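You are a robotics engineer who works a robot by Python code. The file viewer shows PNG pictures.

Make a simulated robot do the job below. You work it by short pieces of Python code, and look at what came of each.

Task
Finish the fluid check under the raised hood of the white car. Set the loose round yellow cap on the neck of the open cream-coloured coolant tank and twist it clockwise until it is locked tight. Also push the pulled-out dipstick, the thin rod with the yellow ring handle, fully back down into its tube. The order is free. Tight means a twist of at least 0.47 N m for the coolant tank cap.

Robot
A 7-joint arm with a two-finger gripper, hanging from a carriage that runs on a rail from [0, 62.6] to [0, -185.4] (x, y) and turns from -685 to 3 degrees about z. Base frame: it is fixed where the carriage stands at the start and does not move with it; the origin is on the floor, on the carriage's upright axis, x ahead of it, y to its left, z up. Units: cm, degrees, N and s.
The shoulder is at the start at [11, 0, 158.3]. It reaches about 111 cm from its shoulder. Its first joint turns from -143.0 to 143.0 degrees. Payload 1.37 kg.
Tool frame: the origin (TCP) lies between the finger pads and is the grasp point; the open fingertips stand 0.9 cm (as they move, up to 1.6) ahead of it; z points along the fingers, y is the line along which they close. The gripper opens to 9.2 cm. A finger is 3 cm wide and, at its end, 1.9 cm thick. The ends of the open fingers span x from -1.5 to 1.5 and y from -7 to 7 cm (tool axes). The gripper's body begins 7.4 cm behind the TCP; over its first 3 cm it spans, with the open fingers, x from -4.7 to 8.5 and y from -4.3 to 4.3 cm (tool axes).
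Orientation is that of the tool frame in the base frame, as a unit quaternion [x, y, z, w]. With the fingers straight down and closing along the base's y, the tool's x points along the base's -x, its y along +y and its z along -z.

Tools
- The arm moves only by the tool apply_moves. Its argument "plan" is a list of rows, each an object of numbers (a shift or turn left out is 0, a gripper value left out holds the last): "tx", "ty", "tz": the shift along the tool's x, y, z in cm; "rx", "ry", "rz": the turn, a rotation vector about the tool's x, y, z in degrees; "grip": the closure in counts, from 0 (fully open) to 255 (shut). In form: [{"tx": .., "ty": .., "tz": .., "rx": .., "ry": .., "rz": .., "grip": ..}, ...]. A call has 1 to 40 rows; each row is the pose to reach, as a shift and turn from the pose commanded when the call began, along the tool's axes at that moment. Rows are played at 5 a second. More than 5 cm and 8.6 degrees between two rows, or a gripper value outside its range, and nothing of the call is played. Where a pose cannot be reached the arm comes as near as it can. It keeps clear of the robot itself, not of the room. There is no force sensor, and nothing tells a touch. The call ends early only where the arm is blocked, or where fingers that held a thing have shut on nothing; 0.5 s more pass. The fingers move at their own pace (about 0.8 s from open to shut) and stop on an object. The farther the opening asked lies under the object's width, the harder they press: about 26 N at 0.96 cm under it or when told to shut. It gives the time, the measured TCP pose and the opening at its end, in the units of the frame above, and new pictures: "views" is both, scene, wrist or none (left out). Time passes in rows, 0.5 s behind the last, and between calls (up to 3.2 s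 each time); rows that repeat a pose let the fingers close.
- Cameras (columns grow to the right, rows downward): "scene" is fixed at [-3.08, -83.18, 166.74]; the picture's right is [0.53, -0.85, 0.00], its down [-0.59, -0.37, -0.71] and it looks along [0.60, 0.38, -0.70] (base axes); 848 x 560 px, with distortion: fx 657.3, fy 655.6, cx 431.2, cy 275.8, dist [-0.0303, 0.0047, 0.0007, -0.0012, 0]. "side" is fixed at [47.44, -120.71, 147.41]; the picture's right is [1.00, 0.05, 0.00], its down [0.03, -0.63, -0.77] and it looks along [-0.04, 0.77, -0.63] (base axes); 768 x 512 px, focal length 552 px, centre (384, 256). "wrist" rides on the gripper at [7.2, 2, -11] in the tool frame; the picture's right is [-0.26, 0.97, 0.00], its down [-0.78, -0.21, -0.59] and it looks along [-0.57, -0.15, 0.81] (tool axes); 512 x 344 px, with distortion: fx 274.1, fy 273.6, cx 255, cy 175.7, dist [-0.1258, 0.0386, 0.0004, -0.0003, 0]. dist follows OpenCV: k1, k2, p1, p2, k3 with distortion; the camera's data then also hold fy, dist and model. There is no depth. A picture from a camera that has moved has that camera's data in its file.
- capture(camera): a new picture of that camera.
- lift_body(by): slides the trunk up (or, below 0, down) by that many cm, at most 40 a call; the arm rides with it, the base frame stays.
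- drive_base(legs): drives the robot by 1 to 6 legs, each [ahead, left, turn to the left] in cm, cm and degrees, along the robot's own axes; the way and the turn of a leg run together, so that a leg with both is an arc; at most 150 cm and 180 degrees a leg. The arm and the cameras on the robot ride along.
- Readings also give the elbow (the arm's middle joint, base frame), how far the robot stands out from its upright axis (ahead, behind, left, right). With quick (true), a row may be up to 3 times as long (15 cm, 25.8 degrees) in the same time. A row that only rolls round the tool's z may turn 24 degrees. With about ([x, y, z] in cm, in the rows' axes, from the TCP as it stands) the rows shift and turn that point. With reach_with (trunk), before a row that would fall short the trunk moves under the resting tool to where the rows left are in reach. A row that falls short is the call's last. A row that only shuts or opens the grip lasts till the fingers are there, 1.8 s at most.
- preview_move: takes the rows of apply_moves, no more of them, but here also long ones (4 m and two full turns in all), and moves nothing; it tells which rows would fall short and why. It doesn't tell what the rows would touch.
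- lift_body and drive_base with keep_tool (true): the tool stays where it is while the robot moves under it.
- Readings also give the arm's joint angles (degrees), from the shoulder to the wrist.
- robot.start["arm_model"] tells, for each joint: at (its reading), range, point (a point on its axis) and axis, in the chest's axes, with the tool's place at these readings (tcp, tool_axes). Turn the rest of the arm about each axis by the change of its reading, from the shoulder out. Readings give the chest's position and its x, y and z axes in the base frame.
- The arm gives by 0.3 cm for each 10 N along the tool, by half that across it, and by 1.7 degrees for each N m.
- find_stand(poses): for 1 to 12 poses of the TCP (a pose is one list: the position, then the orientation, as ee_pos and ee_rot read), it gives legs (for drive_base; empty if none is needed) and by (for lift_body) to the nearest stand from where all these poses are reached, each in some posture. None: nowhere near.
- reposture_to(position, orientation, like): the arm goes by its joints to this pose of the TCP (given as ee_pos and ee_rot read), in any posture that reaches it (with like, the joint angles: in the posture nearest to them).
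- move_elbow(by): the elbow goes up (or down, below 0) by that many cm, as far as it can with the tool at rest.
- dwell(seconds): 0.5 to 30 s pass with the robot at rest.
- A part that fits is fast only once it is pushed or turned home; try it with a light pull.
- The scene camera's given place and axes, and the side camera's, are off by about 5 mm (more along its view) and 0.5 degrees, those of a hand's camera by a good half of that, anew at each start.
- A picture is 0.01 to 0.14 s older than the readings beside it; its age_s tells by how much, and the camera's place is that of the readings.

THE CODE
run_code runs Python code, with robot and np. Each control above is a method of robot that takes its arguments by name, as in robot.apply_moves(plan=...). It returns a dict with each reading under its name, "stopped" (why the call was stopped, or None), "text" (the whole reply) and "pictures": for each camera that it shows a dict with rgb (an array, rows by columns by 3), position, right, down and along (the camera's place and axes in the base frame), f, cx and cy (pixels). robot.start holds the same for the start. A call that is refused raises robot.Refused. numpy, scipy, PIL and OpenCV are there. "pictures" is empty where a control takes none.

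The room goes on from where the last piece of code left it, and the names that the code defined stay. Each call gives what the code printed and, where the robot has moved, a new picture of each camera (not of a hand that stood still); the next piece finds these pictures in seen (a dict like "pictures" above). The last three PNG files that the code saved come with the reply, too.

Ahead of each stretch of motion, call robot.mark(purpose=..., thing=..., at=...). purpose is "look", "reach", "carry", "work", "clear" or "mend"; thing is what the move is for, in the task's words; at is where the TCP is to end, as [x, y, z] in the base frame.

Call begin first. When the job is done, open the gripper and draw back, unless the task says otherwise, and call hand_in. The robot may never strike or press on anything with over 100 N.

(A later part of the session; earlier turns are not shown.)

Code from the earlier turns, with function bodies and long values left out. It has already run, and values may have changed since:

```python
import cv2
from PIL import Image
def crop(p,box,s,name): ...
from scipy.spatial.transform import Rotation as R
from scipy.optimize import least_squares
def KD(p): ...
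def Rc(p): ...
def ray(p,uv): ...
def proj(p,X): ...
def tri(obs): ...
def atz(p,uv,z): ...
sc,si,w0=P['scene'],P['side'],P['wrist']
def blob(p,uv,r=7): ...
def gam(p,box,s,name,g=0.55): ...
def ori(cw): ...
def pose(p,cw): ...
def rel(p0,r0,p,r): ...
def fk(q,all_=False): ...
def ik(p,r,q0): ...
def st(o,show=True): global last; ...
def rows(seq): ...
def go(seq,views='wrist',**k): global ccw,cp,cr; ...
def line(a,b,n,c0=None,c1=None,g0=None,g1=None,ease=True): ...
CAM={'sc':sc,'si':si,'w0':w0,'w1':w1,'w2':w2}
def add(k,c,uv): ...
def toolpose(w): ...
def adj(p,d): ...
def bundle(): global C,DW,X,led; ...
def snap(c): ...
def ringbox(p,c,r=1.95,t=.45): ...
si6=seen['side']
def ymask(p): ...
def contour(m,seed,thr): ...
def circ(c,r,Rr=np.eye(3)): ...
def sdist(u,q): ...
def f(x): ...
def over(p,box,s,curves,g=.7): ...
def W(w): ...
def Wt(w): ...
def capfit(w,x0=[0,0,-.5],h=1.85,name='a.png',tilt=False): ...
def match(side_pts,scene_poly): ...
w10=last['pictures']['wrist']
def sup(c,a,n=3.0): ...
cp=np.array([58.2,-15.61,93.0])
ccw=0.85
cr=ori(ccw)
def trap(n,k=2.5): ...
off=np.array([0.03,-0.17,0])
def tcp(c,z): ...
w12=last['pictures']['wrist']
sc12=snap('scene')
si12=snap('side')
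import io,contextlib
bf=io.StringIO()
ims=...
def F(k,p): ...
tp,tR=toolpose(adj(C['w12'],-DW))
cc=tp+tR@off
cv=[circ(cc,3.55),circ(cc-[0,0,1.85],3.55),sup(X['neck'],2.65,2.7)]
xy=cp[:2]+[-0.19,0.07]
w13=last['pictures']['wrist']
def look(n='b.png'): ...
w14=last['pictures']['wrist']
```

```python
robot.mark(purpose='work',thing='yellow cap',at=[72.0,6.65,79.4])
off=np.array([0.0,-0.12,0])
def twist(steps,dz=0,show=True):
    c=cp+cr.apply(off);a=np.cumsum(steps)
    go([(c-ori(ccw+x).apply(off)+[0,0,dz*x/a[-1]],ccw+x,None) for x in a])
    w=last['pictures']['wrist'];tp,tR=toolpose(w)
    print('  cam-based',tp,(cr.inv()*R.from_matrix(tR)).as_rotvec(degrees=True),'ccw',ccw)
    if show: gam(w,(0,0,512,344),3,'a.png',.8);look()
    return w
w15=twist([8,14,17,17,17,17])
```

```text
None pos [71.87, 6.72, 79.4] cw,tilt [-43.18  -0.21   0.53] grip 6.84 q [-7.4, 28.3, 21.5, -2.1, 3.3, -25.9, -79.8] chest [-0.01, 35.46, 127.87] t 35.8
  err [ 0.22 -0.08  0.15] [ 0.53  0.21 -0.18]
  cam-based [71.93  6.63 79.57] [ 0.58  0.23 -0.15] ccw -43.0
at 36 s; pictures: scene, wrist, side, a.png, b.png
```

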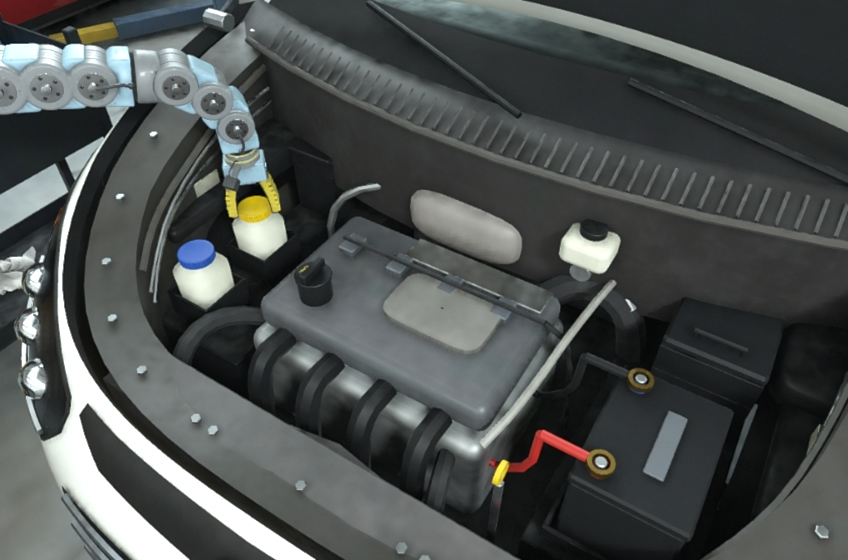

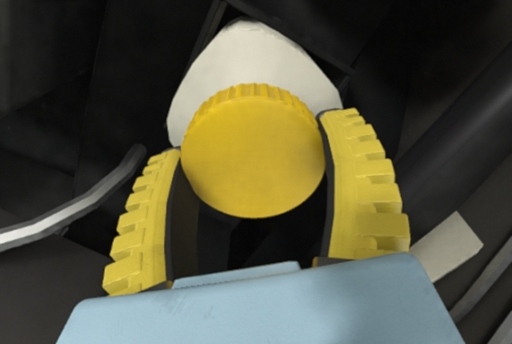

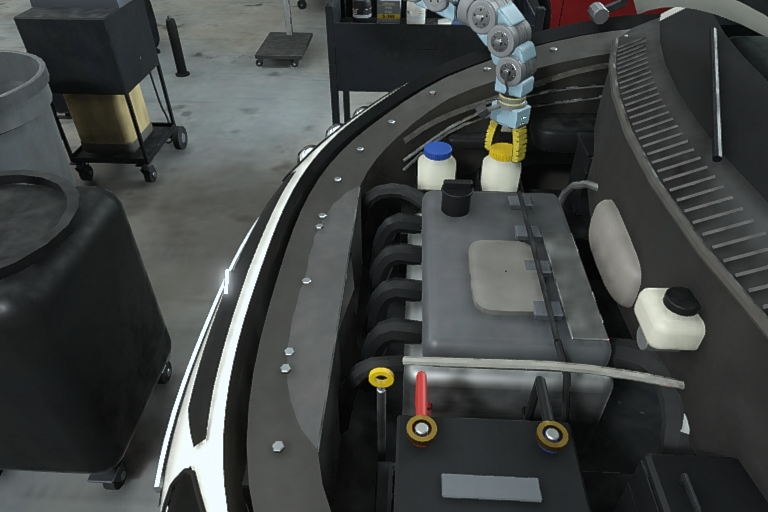

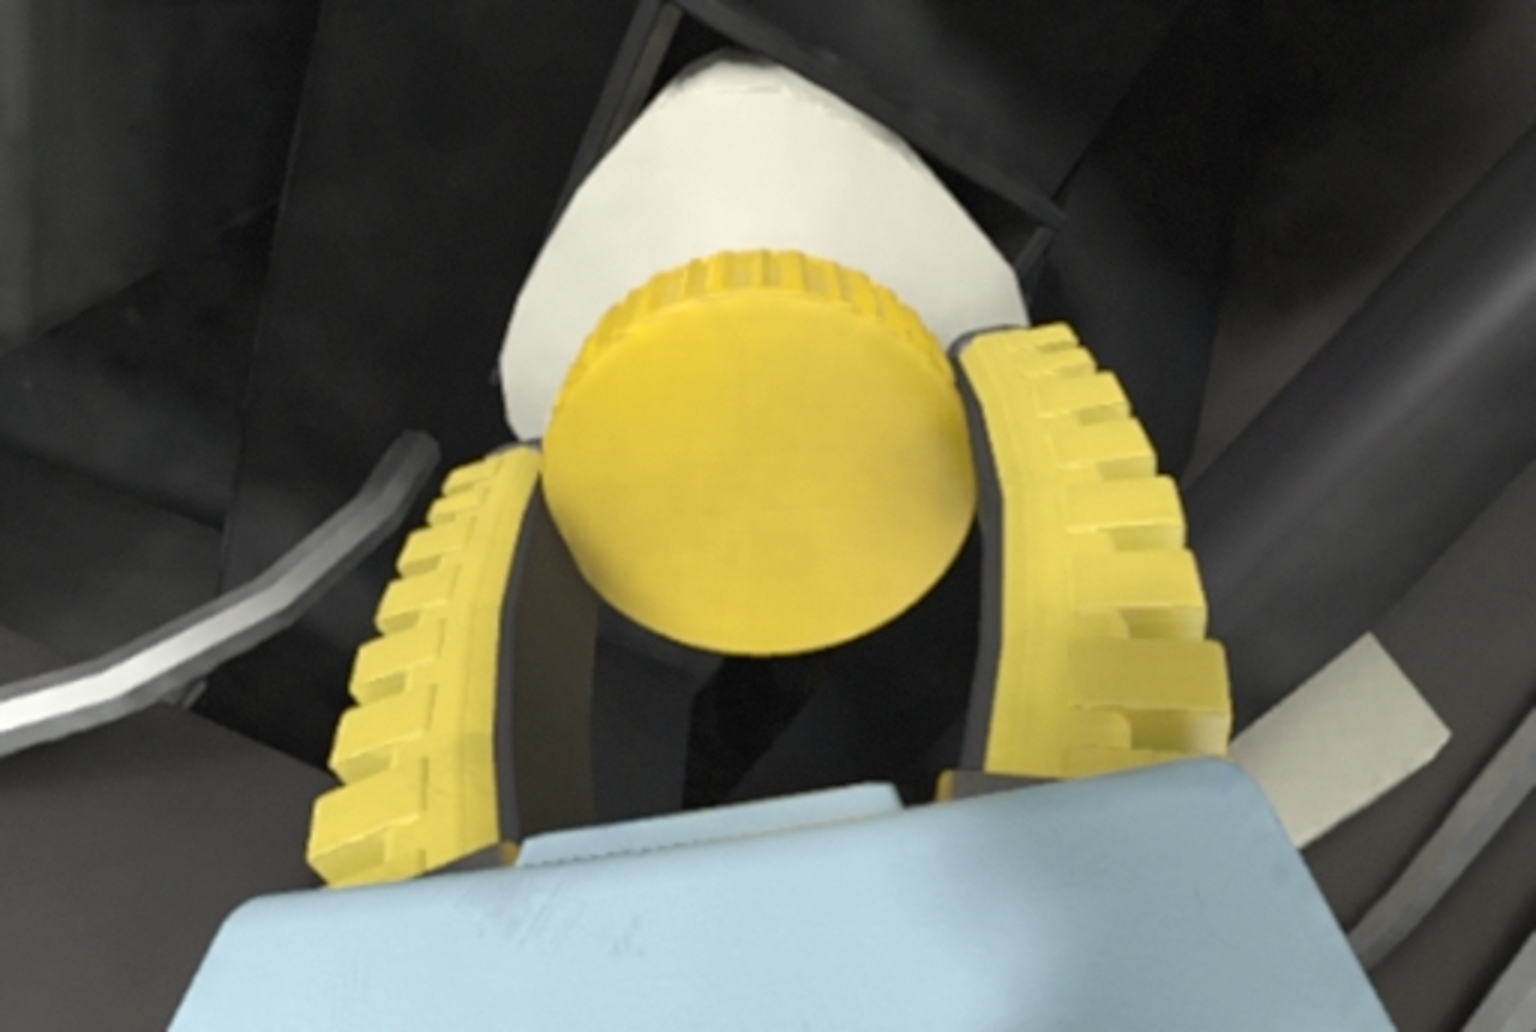

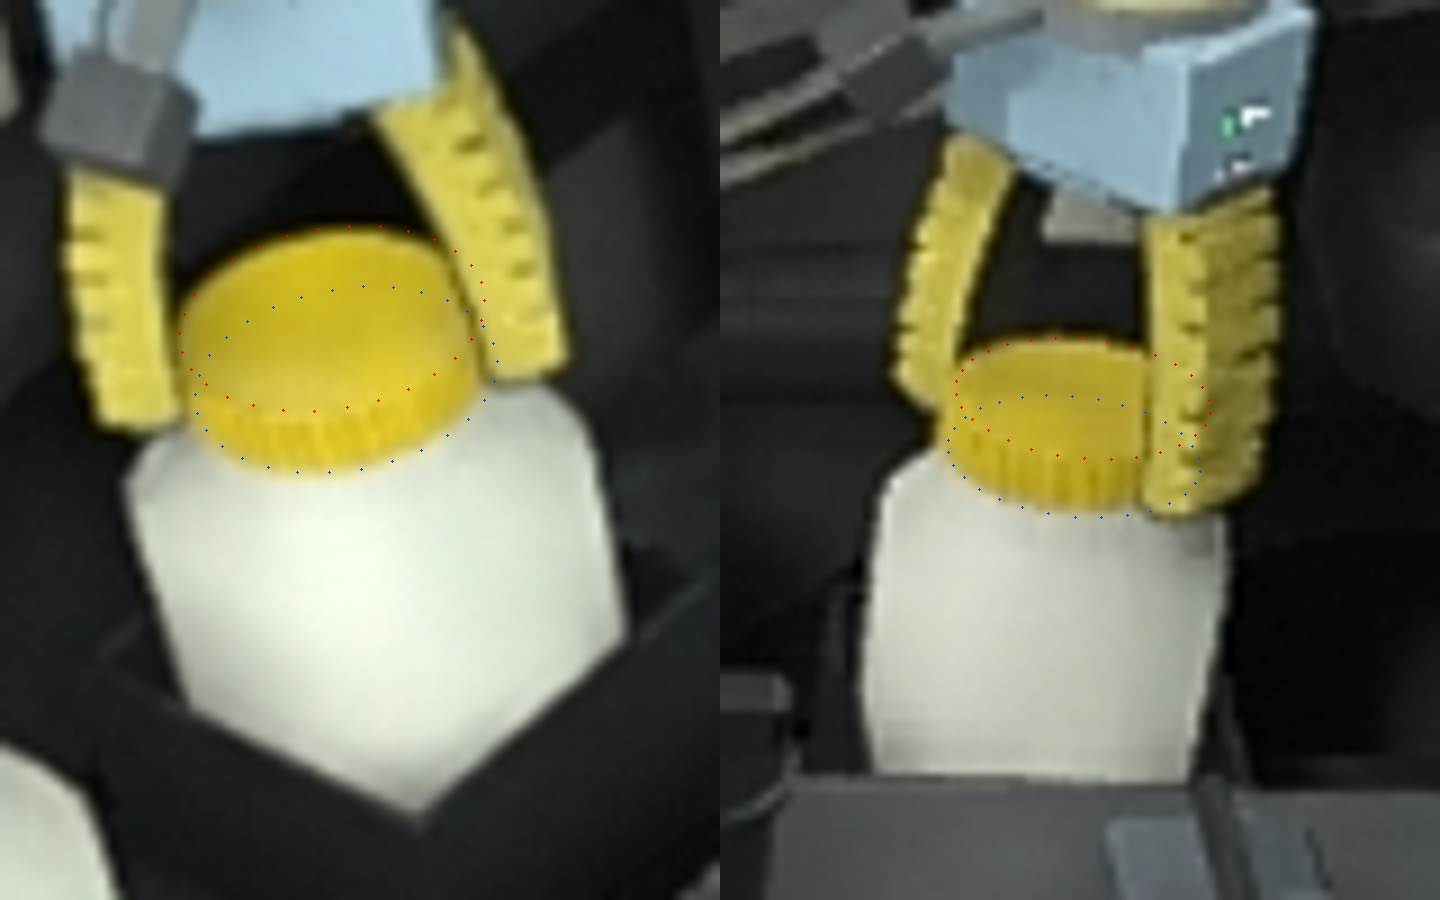

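```python
w16=twist([10,17,18,18,17,10],dz=-0.03)
```

```text
None pos [72.04, 6.53, 79.43] cw,tilt [46.52 -0.27  0.24] grip 6.84 q [-6.7, 27.9, 21.0, -1.5, 4.2, -26.3, 10.0] chest [-0.0, 35.47, 127.86] t 37.3
  err [ 0.22 -0.26  0.21] [-0.03 -0.36 -0.48]
  cam-based [72.07  6.61 79.46] [ 0.06 -0.2  -0.64] ccw 47.0
at 37 s; pictures: scene, wrist, side, a.png, b.png
```

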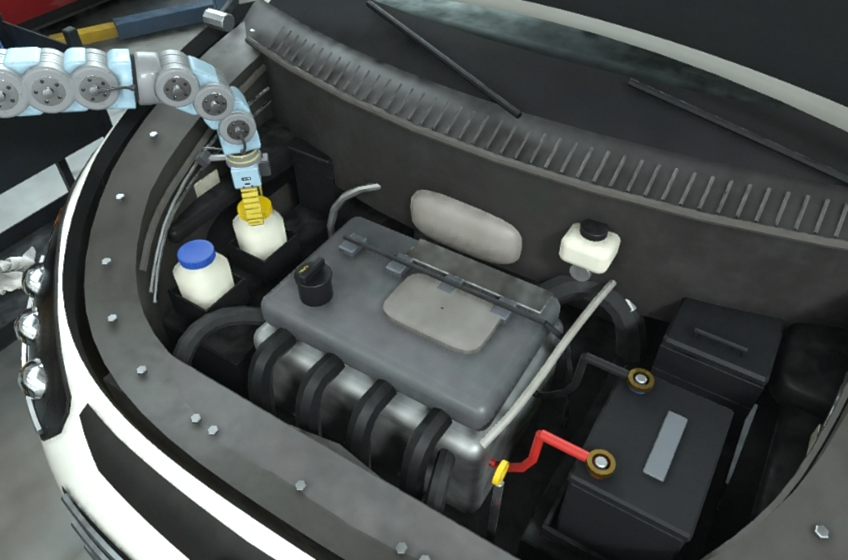

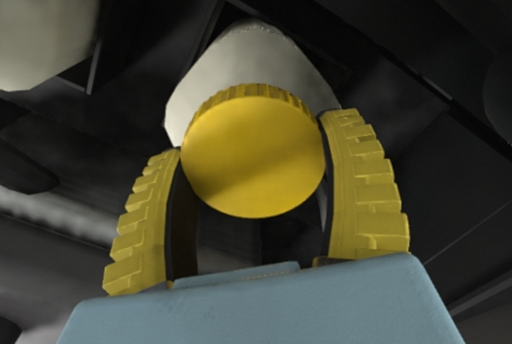

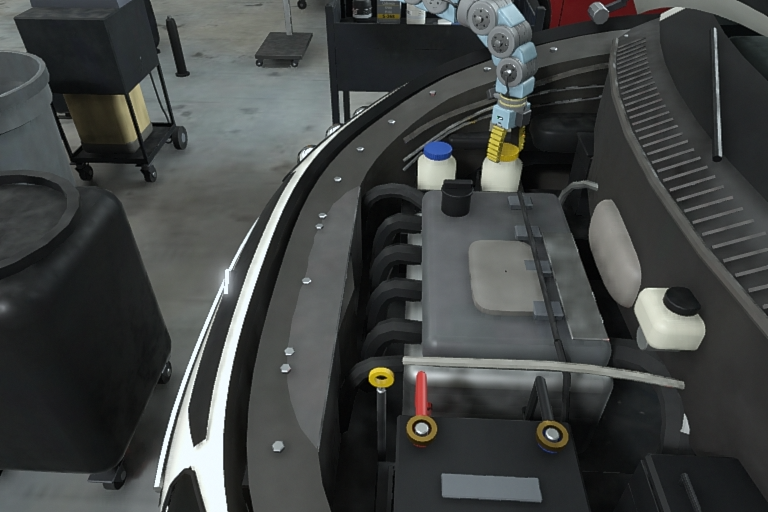

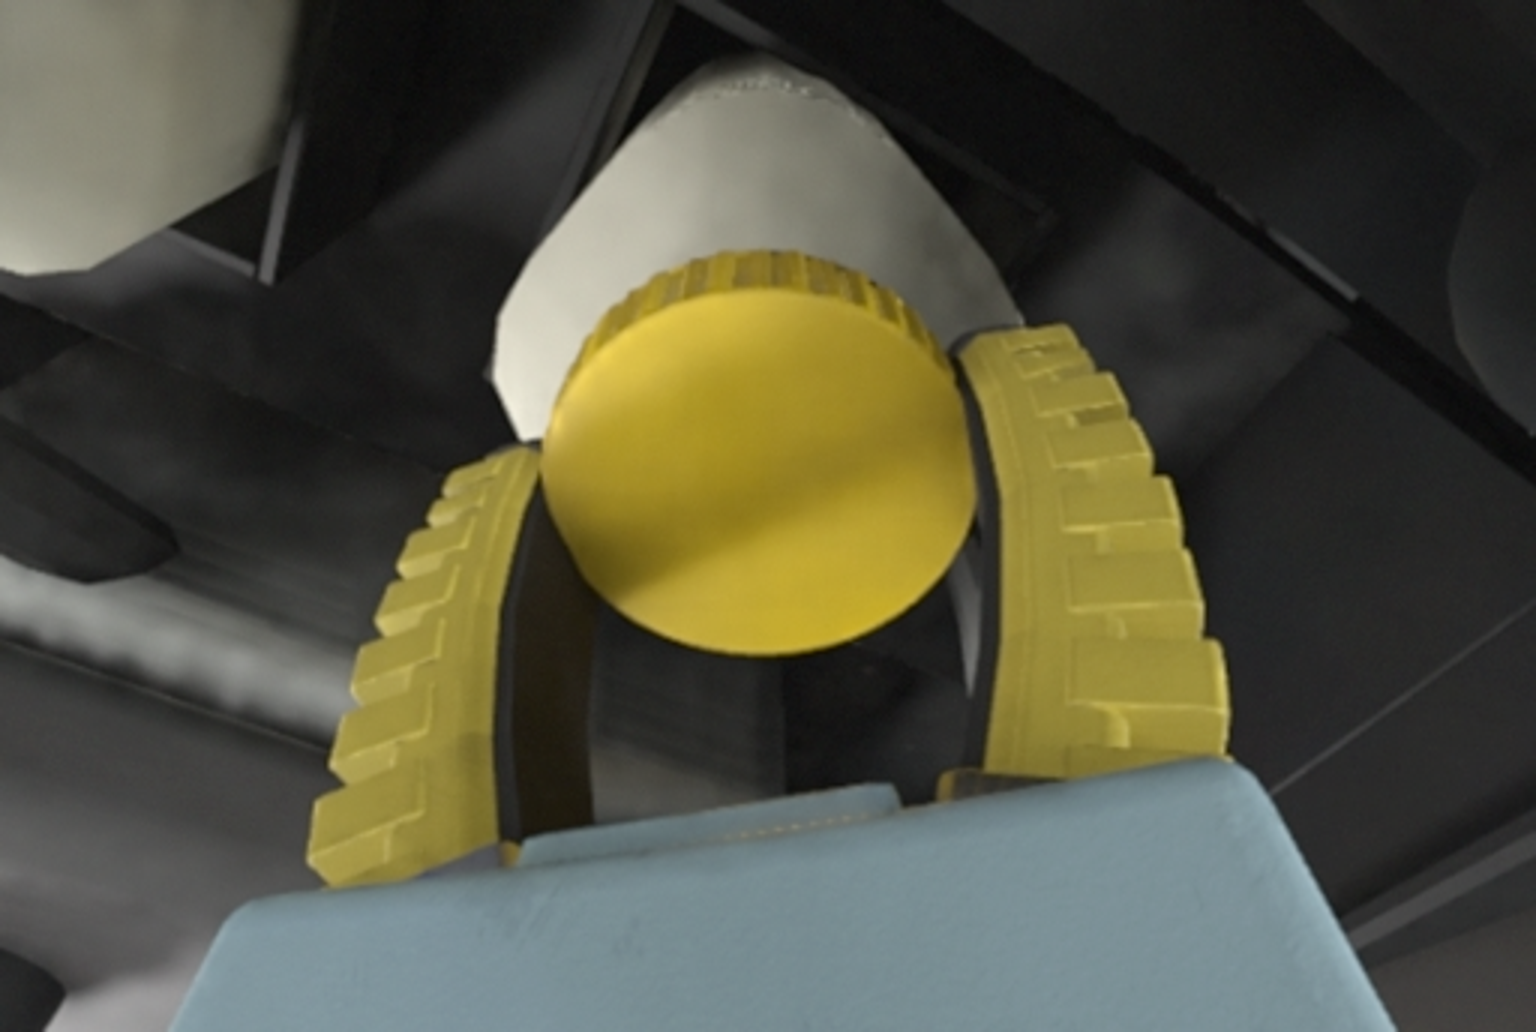

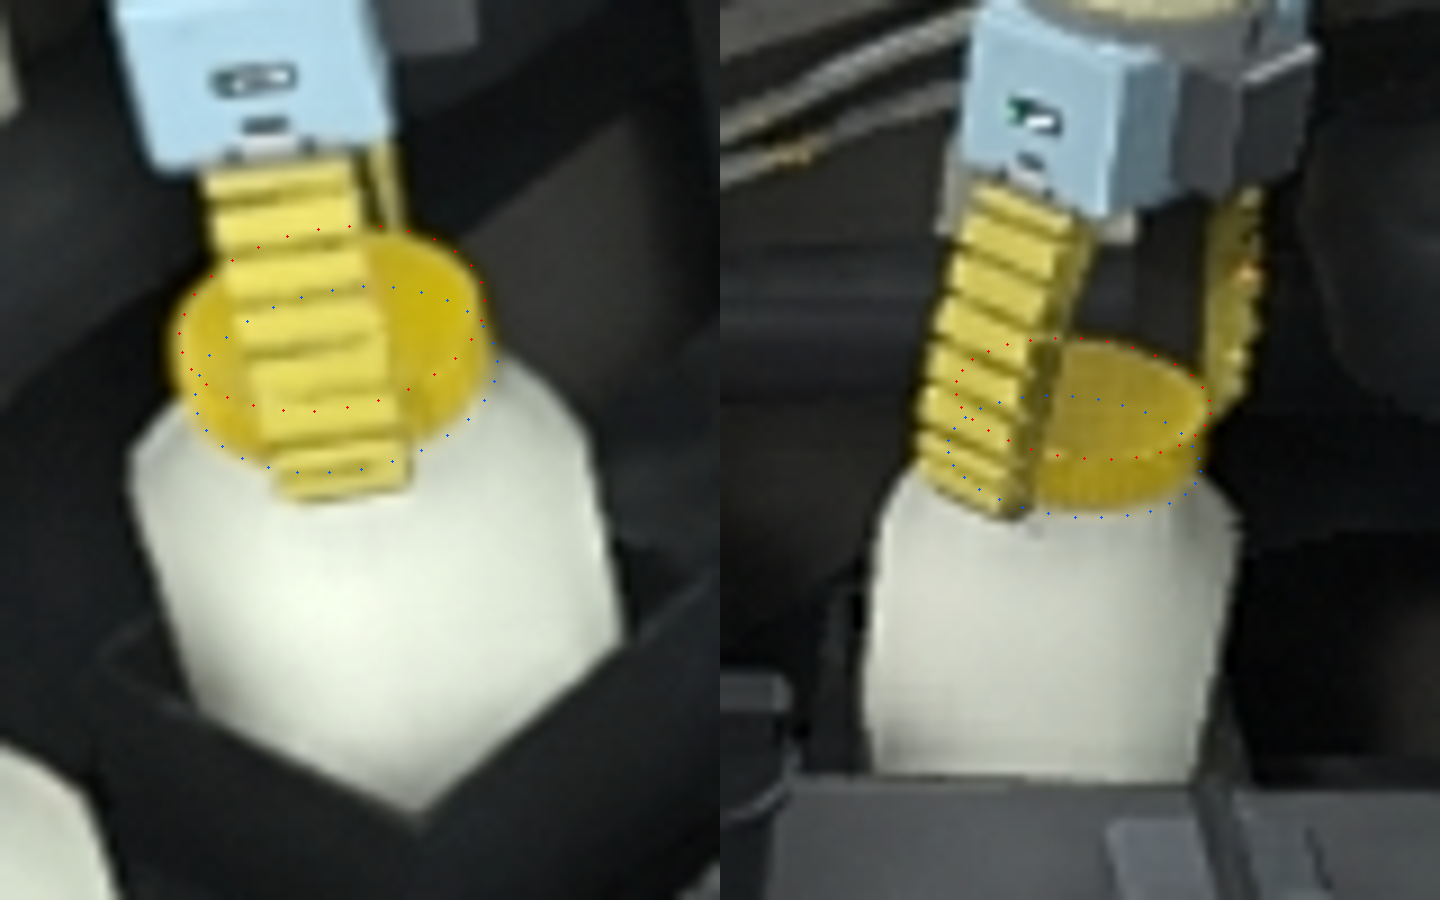

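```python
w17=twist([7,8,7])
def ribs(ws,name='c.png'):
    out=[]
    for w in ws:
        cam=Wt(w);th=np.radians(np.linspace(-35,65,1000));zs=np.linspace(1.9,0,80)
        T,Z=np.meshgrid(th,zs);u=proj(cam,np.c_[3.52*np.cos(T.ravel()),-.07+3.52*np.sin(T.ravel()),Z.ravel()]).reshape(80,1000,2).astype(np.float32)-.5
        im=cv2.remap(w['rgb'],u[...,0],u[...,1],cv2.INTER_CUBIC)[...,:2].mean(2)
        im=im-cv2.GaussianBlur(im[20:65].mean(0,keepdims=True),(0,0),60);out.append(np.clip(128+im/im[20:65].std()*45,0,255).astype(np.uint8))
    Image.fromarray(np.vstack(out)).save(name)
ribs([w10,w14,w15,w16,w17])
```

```text
None pos [72.02, 6.58, 79.23] cw,tilt [66.49 -0.42  0.41] grip 6.9 q [-6.8, 28.0, 21.1, -1.6, 4.1, -26.1, 29.9] chest [-0.02, 35.45, 127.86] t 38.3
  err [ 0.17 -0.17  0.01] [-0.23 -0.54 -2.51]
  cam-based [72.    6.44 79.54] [-0.2  -0.34 -2.56] ccw 69.0
at 38 s; pictures: scene, wrist, side, a.png, b.png, c.png
```

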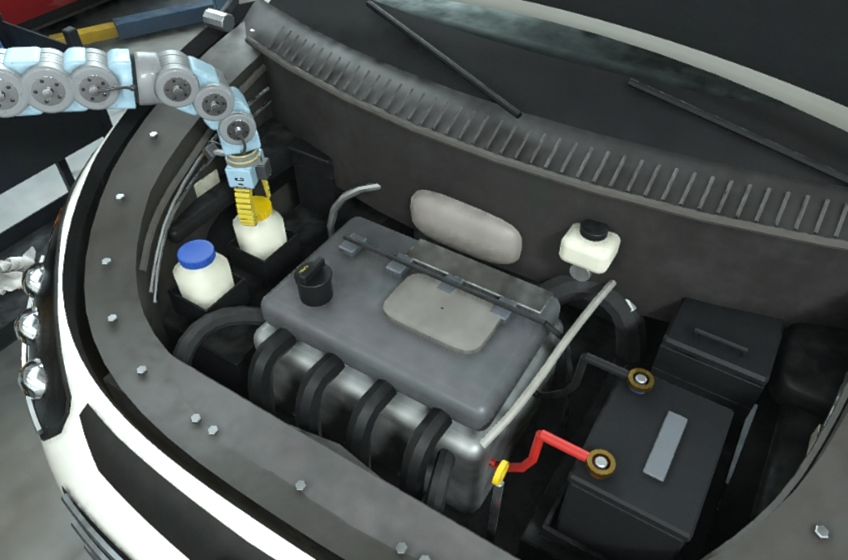

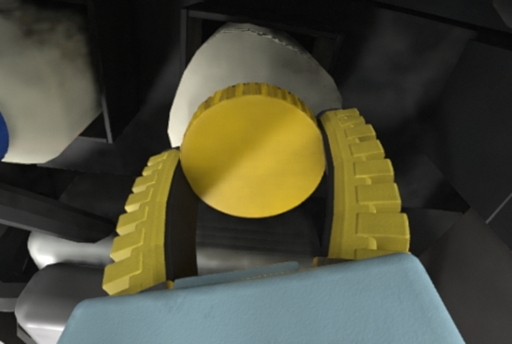

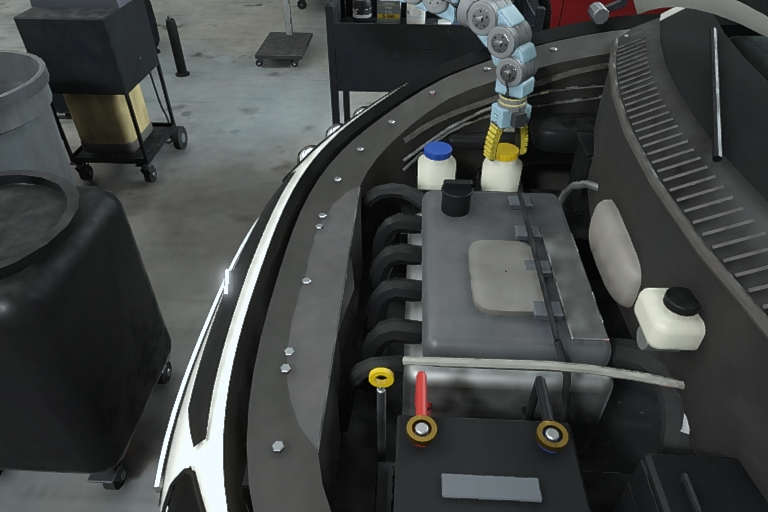

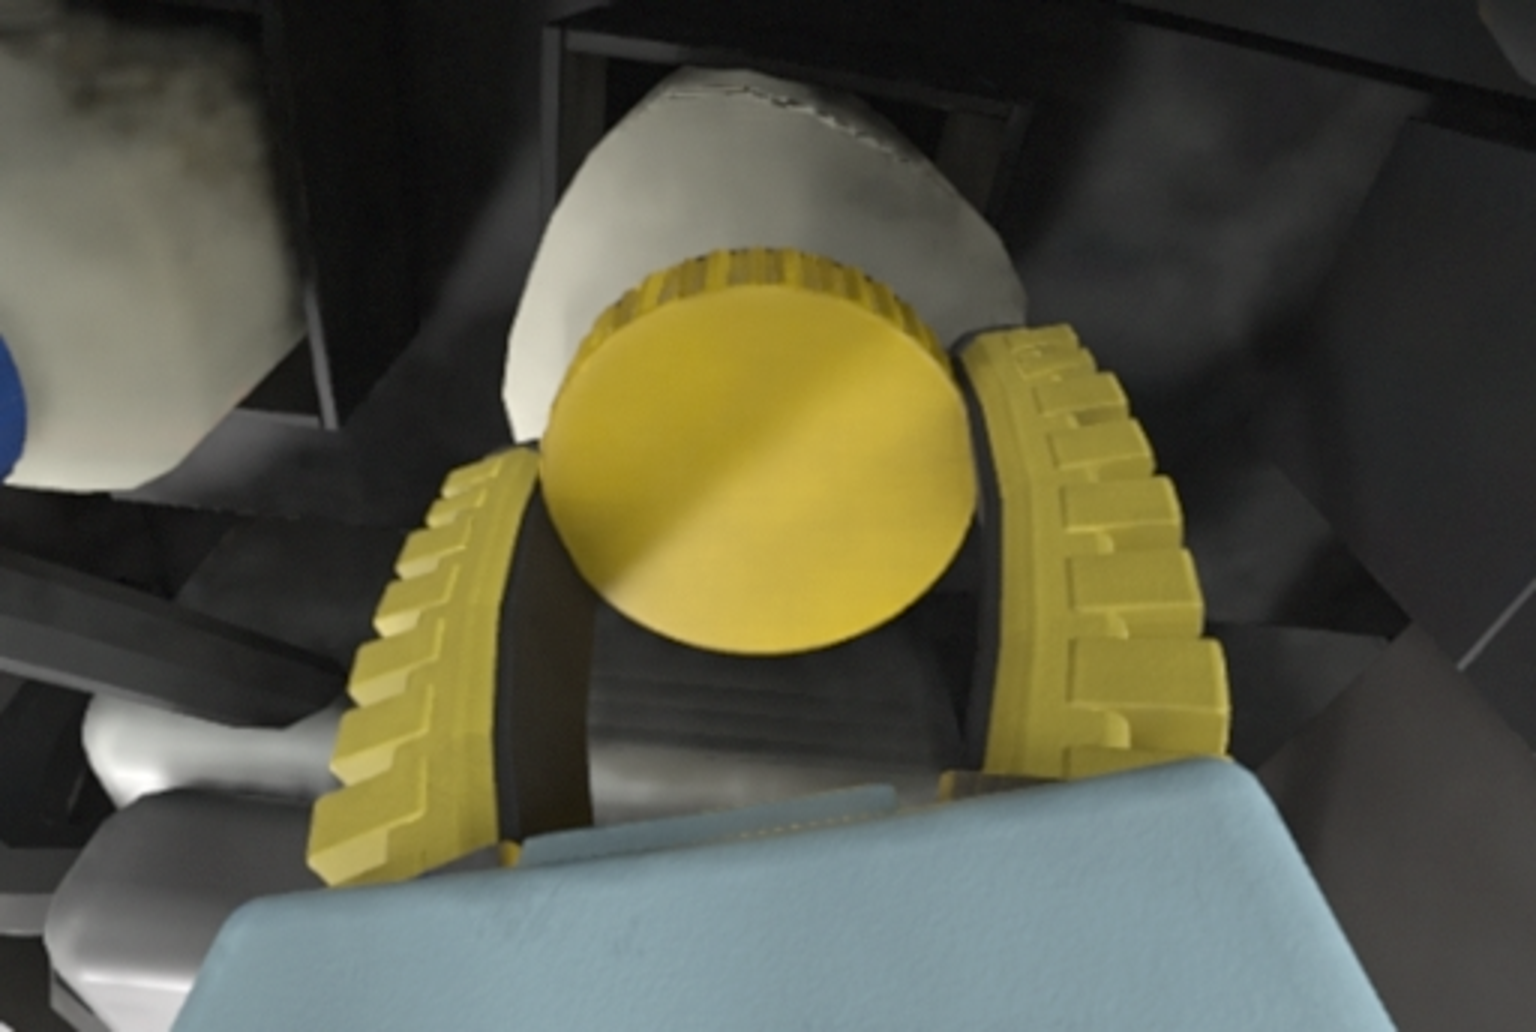

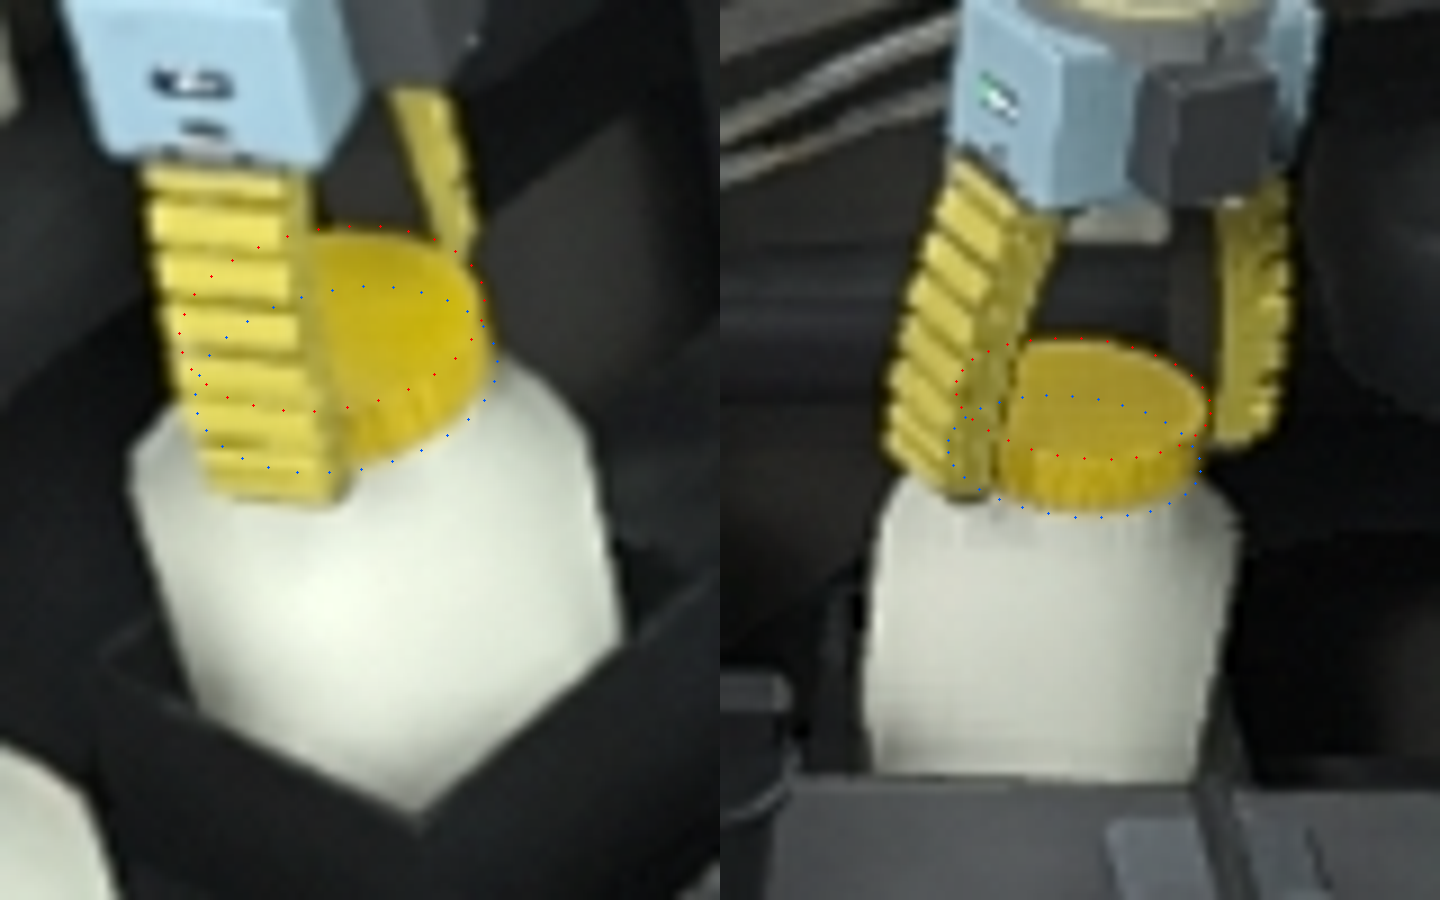

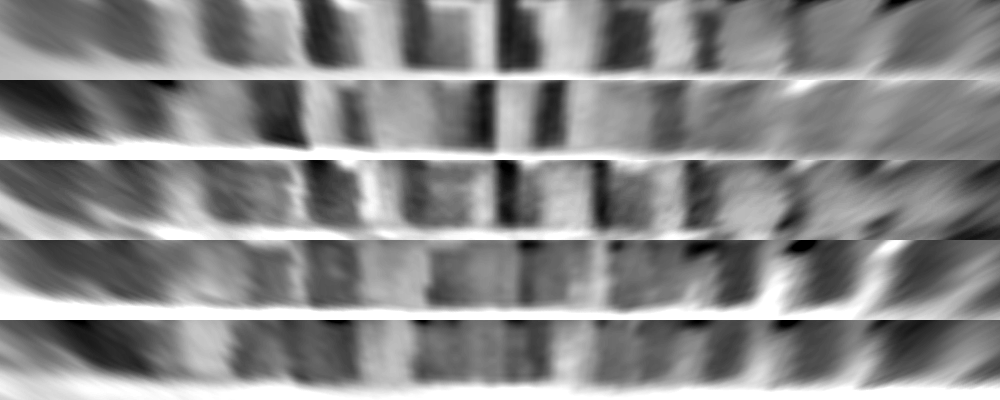

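```python
a0=snap('scene');b0=snap('side')
go([(cp+[0,0,.25],ccw-2.7,None),(cp+[0,0,.55],ccw-2.7,None),(cp+[0,0,.75],ccw-2.7,None)]);
w18=last['pictures']['wrist'];print(toolpose(w18)[0]);a1,b1=look();gam(w18,(0,0,512,344),3,'a.png',.8)
def shift(p,q,box):
    f=lambda r:r['rgb'][box[1]:box[3],box[0]:box[2]].astype(np.float32).mean(2)
    return cv2.findTransformECC(f(p),f(q),np.eye(2,3,dtype=np.float32),cv2.MOTION_TRANSLATION)[1][:,2]
print('tank in wrist',shift(w17,w18,(165,45,195,110)),shift(w17,w18,(300,50,345,100)),'background in wrist',shift(w17,w18,(10,100,120,175)))
print('tank in scene',shift(a0,a1,(268,215,295,235)),shift(a0,a1,(272,215,295,235)),'hand in scene',shift(a0,a1,(226,165,265,195)))
```

```text
None pos [71.96, 6.62, 79.32] cw,tilt [66.49 -0.38  0.25] grip 6.78 q [-6.9, 28.0, 21.2, -1.6, 4.1, -26.2, 29.9] chest [0.01, 35.56, 127.76] t 39.1
  err [ 0.11 -0.13 -0.65] [-0.25 -0.38  0.19]
[71.9   6.59 79.49]
tank in wrist [1.04 0.36] [0.76 0.8 ] background in wrist [2.02 0.48]
tank in scene [-0.08  0.17] [-0.08  0.05] hand in scene [-0.44 -0.25]
at 39 s; pictures: scene, wrist, side, b.png, a.png
```

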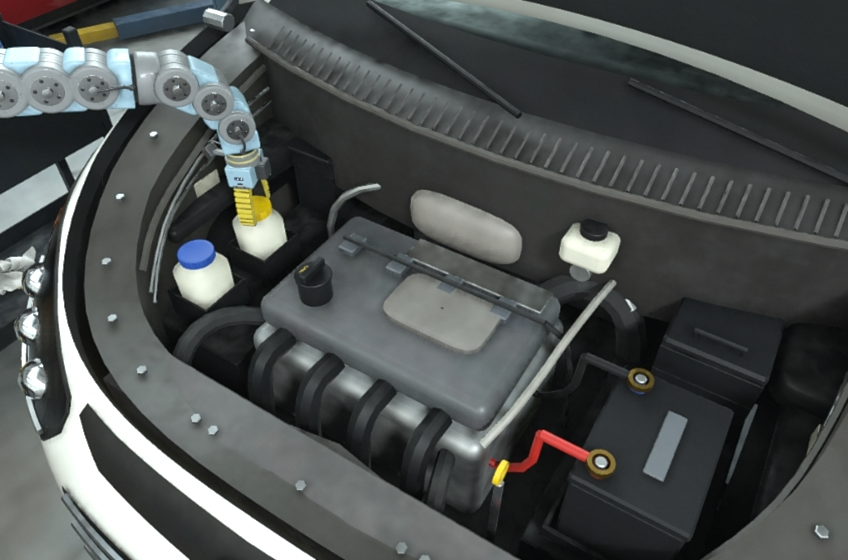

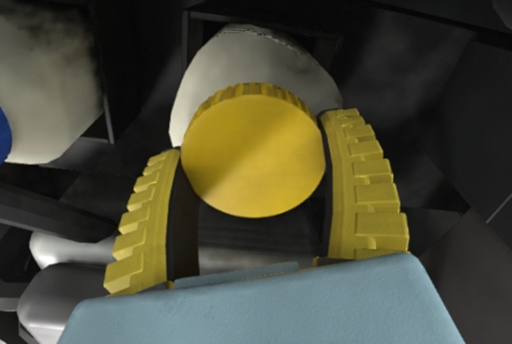

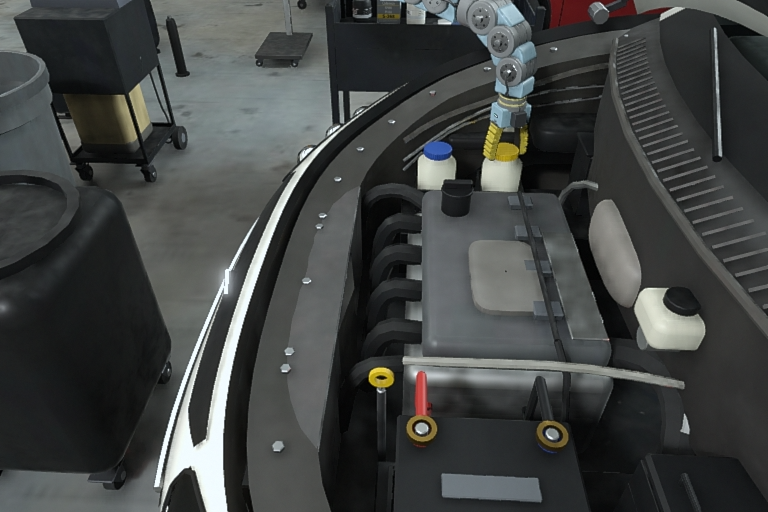

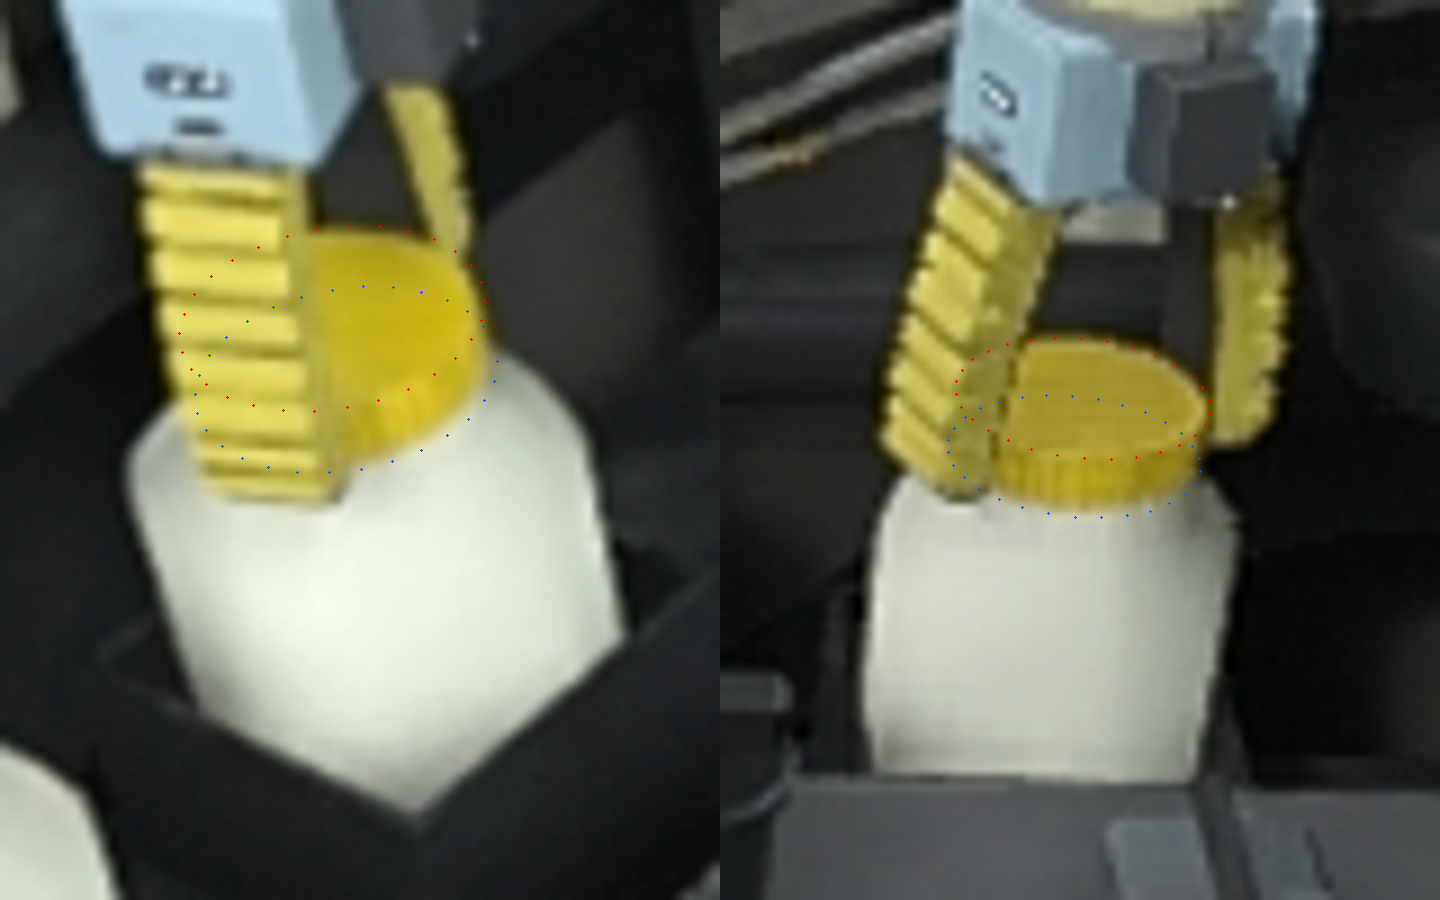

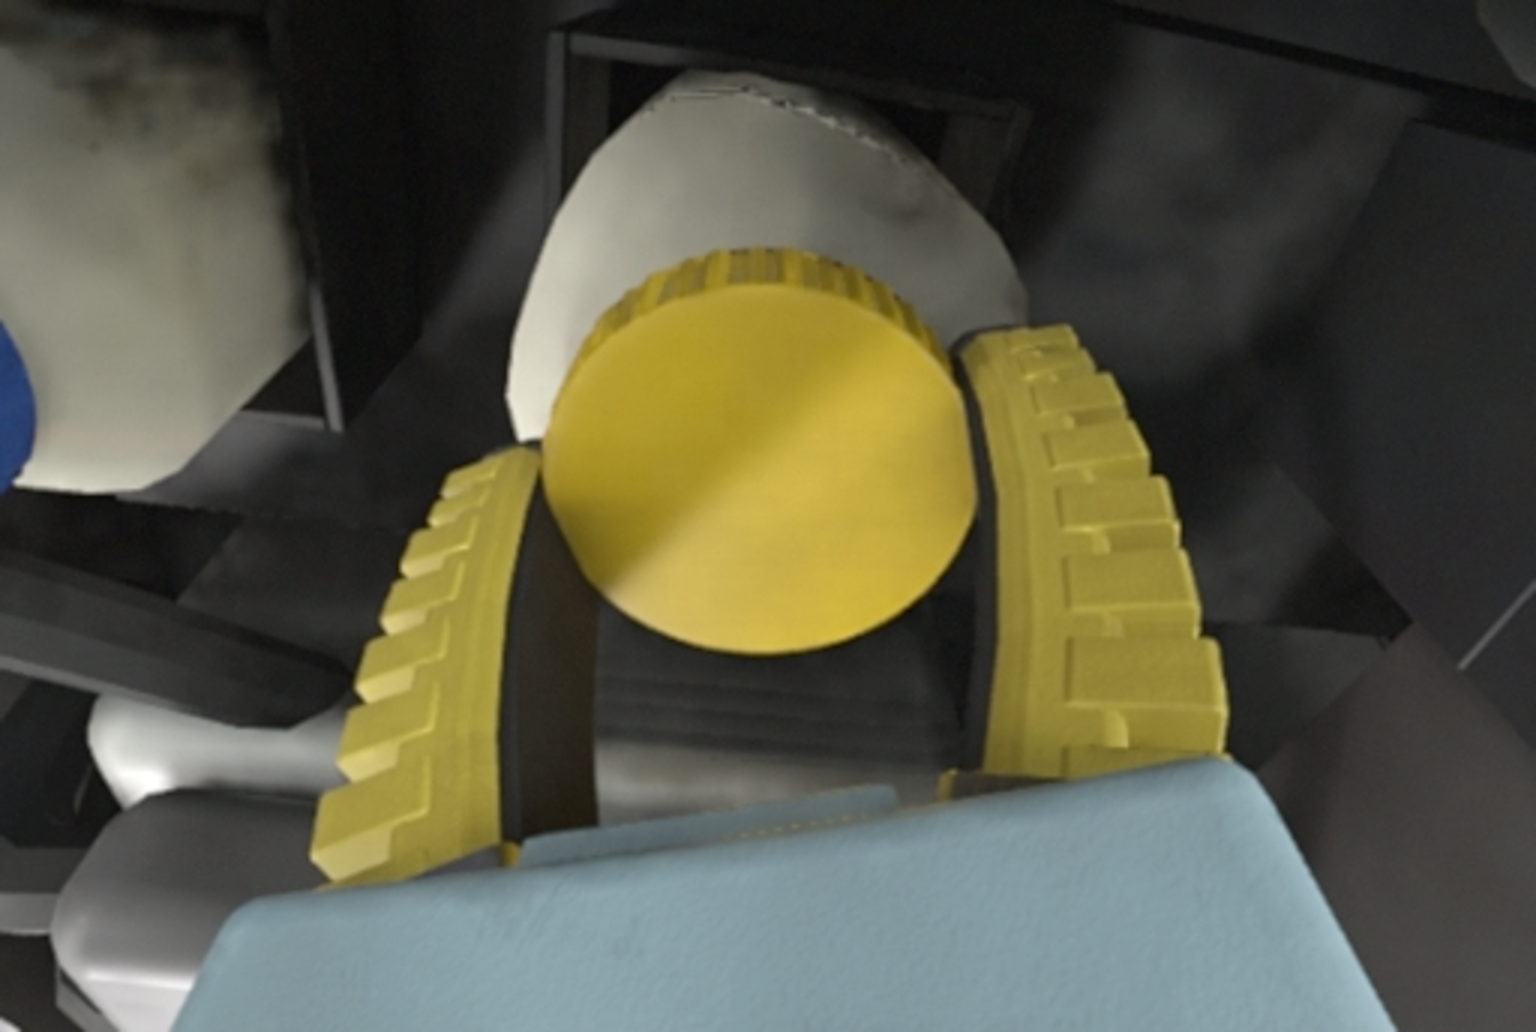

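```python
robot.mark(purpose='clear',thing='yellow cap',at=[72.0,6.65,99])
x,y=cp[:2]
seq=[([x,y,79.45],ccw,255),([x,y,79.45],ccw,0)]+line([x,y,79.45],[x,y,99],8,g1=0)
print(robot.preview_move(plan=rows(seq))['text'])
go(seq);
w19=last['pictures']['wrist'];a2,b2=look()
cam=W(w19);c=contour(ymask(w19),proj(cam,[72,6.65,79.4]),50)
s=least_squares(lambda x:sdist(proj(cam,np.r_[circ(x,3.55),circ(x-[0,0,1.85],3.55)]),c),[72,6.6,79.4],loss='soft_l1');print('cap',s.x)
gam(w19,(0,0,512,344),3,'a.png',.8)
Image.fromarray(np.hstack([over(F('si',si6),(355,355,405,405),10,[]),over(F('si',b2),(355,355,405,405),10,[])])).save('c.png')
print('ring shift',shift(si6,b2,(365,362,398,392)),'blue shift',shift(sc,a2,(170,235,240,305)))
```

```text
every row is in reach
None pos [72.01, 6.82, 99.15] cw,tilt [66.43 -0.32 -0.07] grip 9.16 q [-16.0, 32.7, 27.1, 2.5, -6.7, -34.9, 26.4] chest [0.02, 35.59, 127.78] t 42.6
  err [0.16 0.07 0.15] [-0.32 -0.07  0.13]
cap [71.98  6.72 79.8 ]
ring shift [ 0.03 -0.05] blue shift [ 0.1  -0.01]
at 43 s; pictures: scene, wrist, side, b.png, a.png, c.png
```

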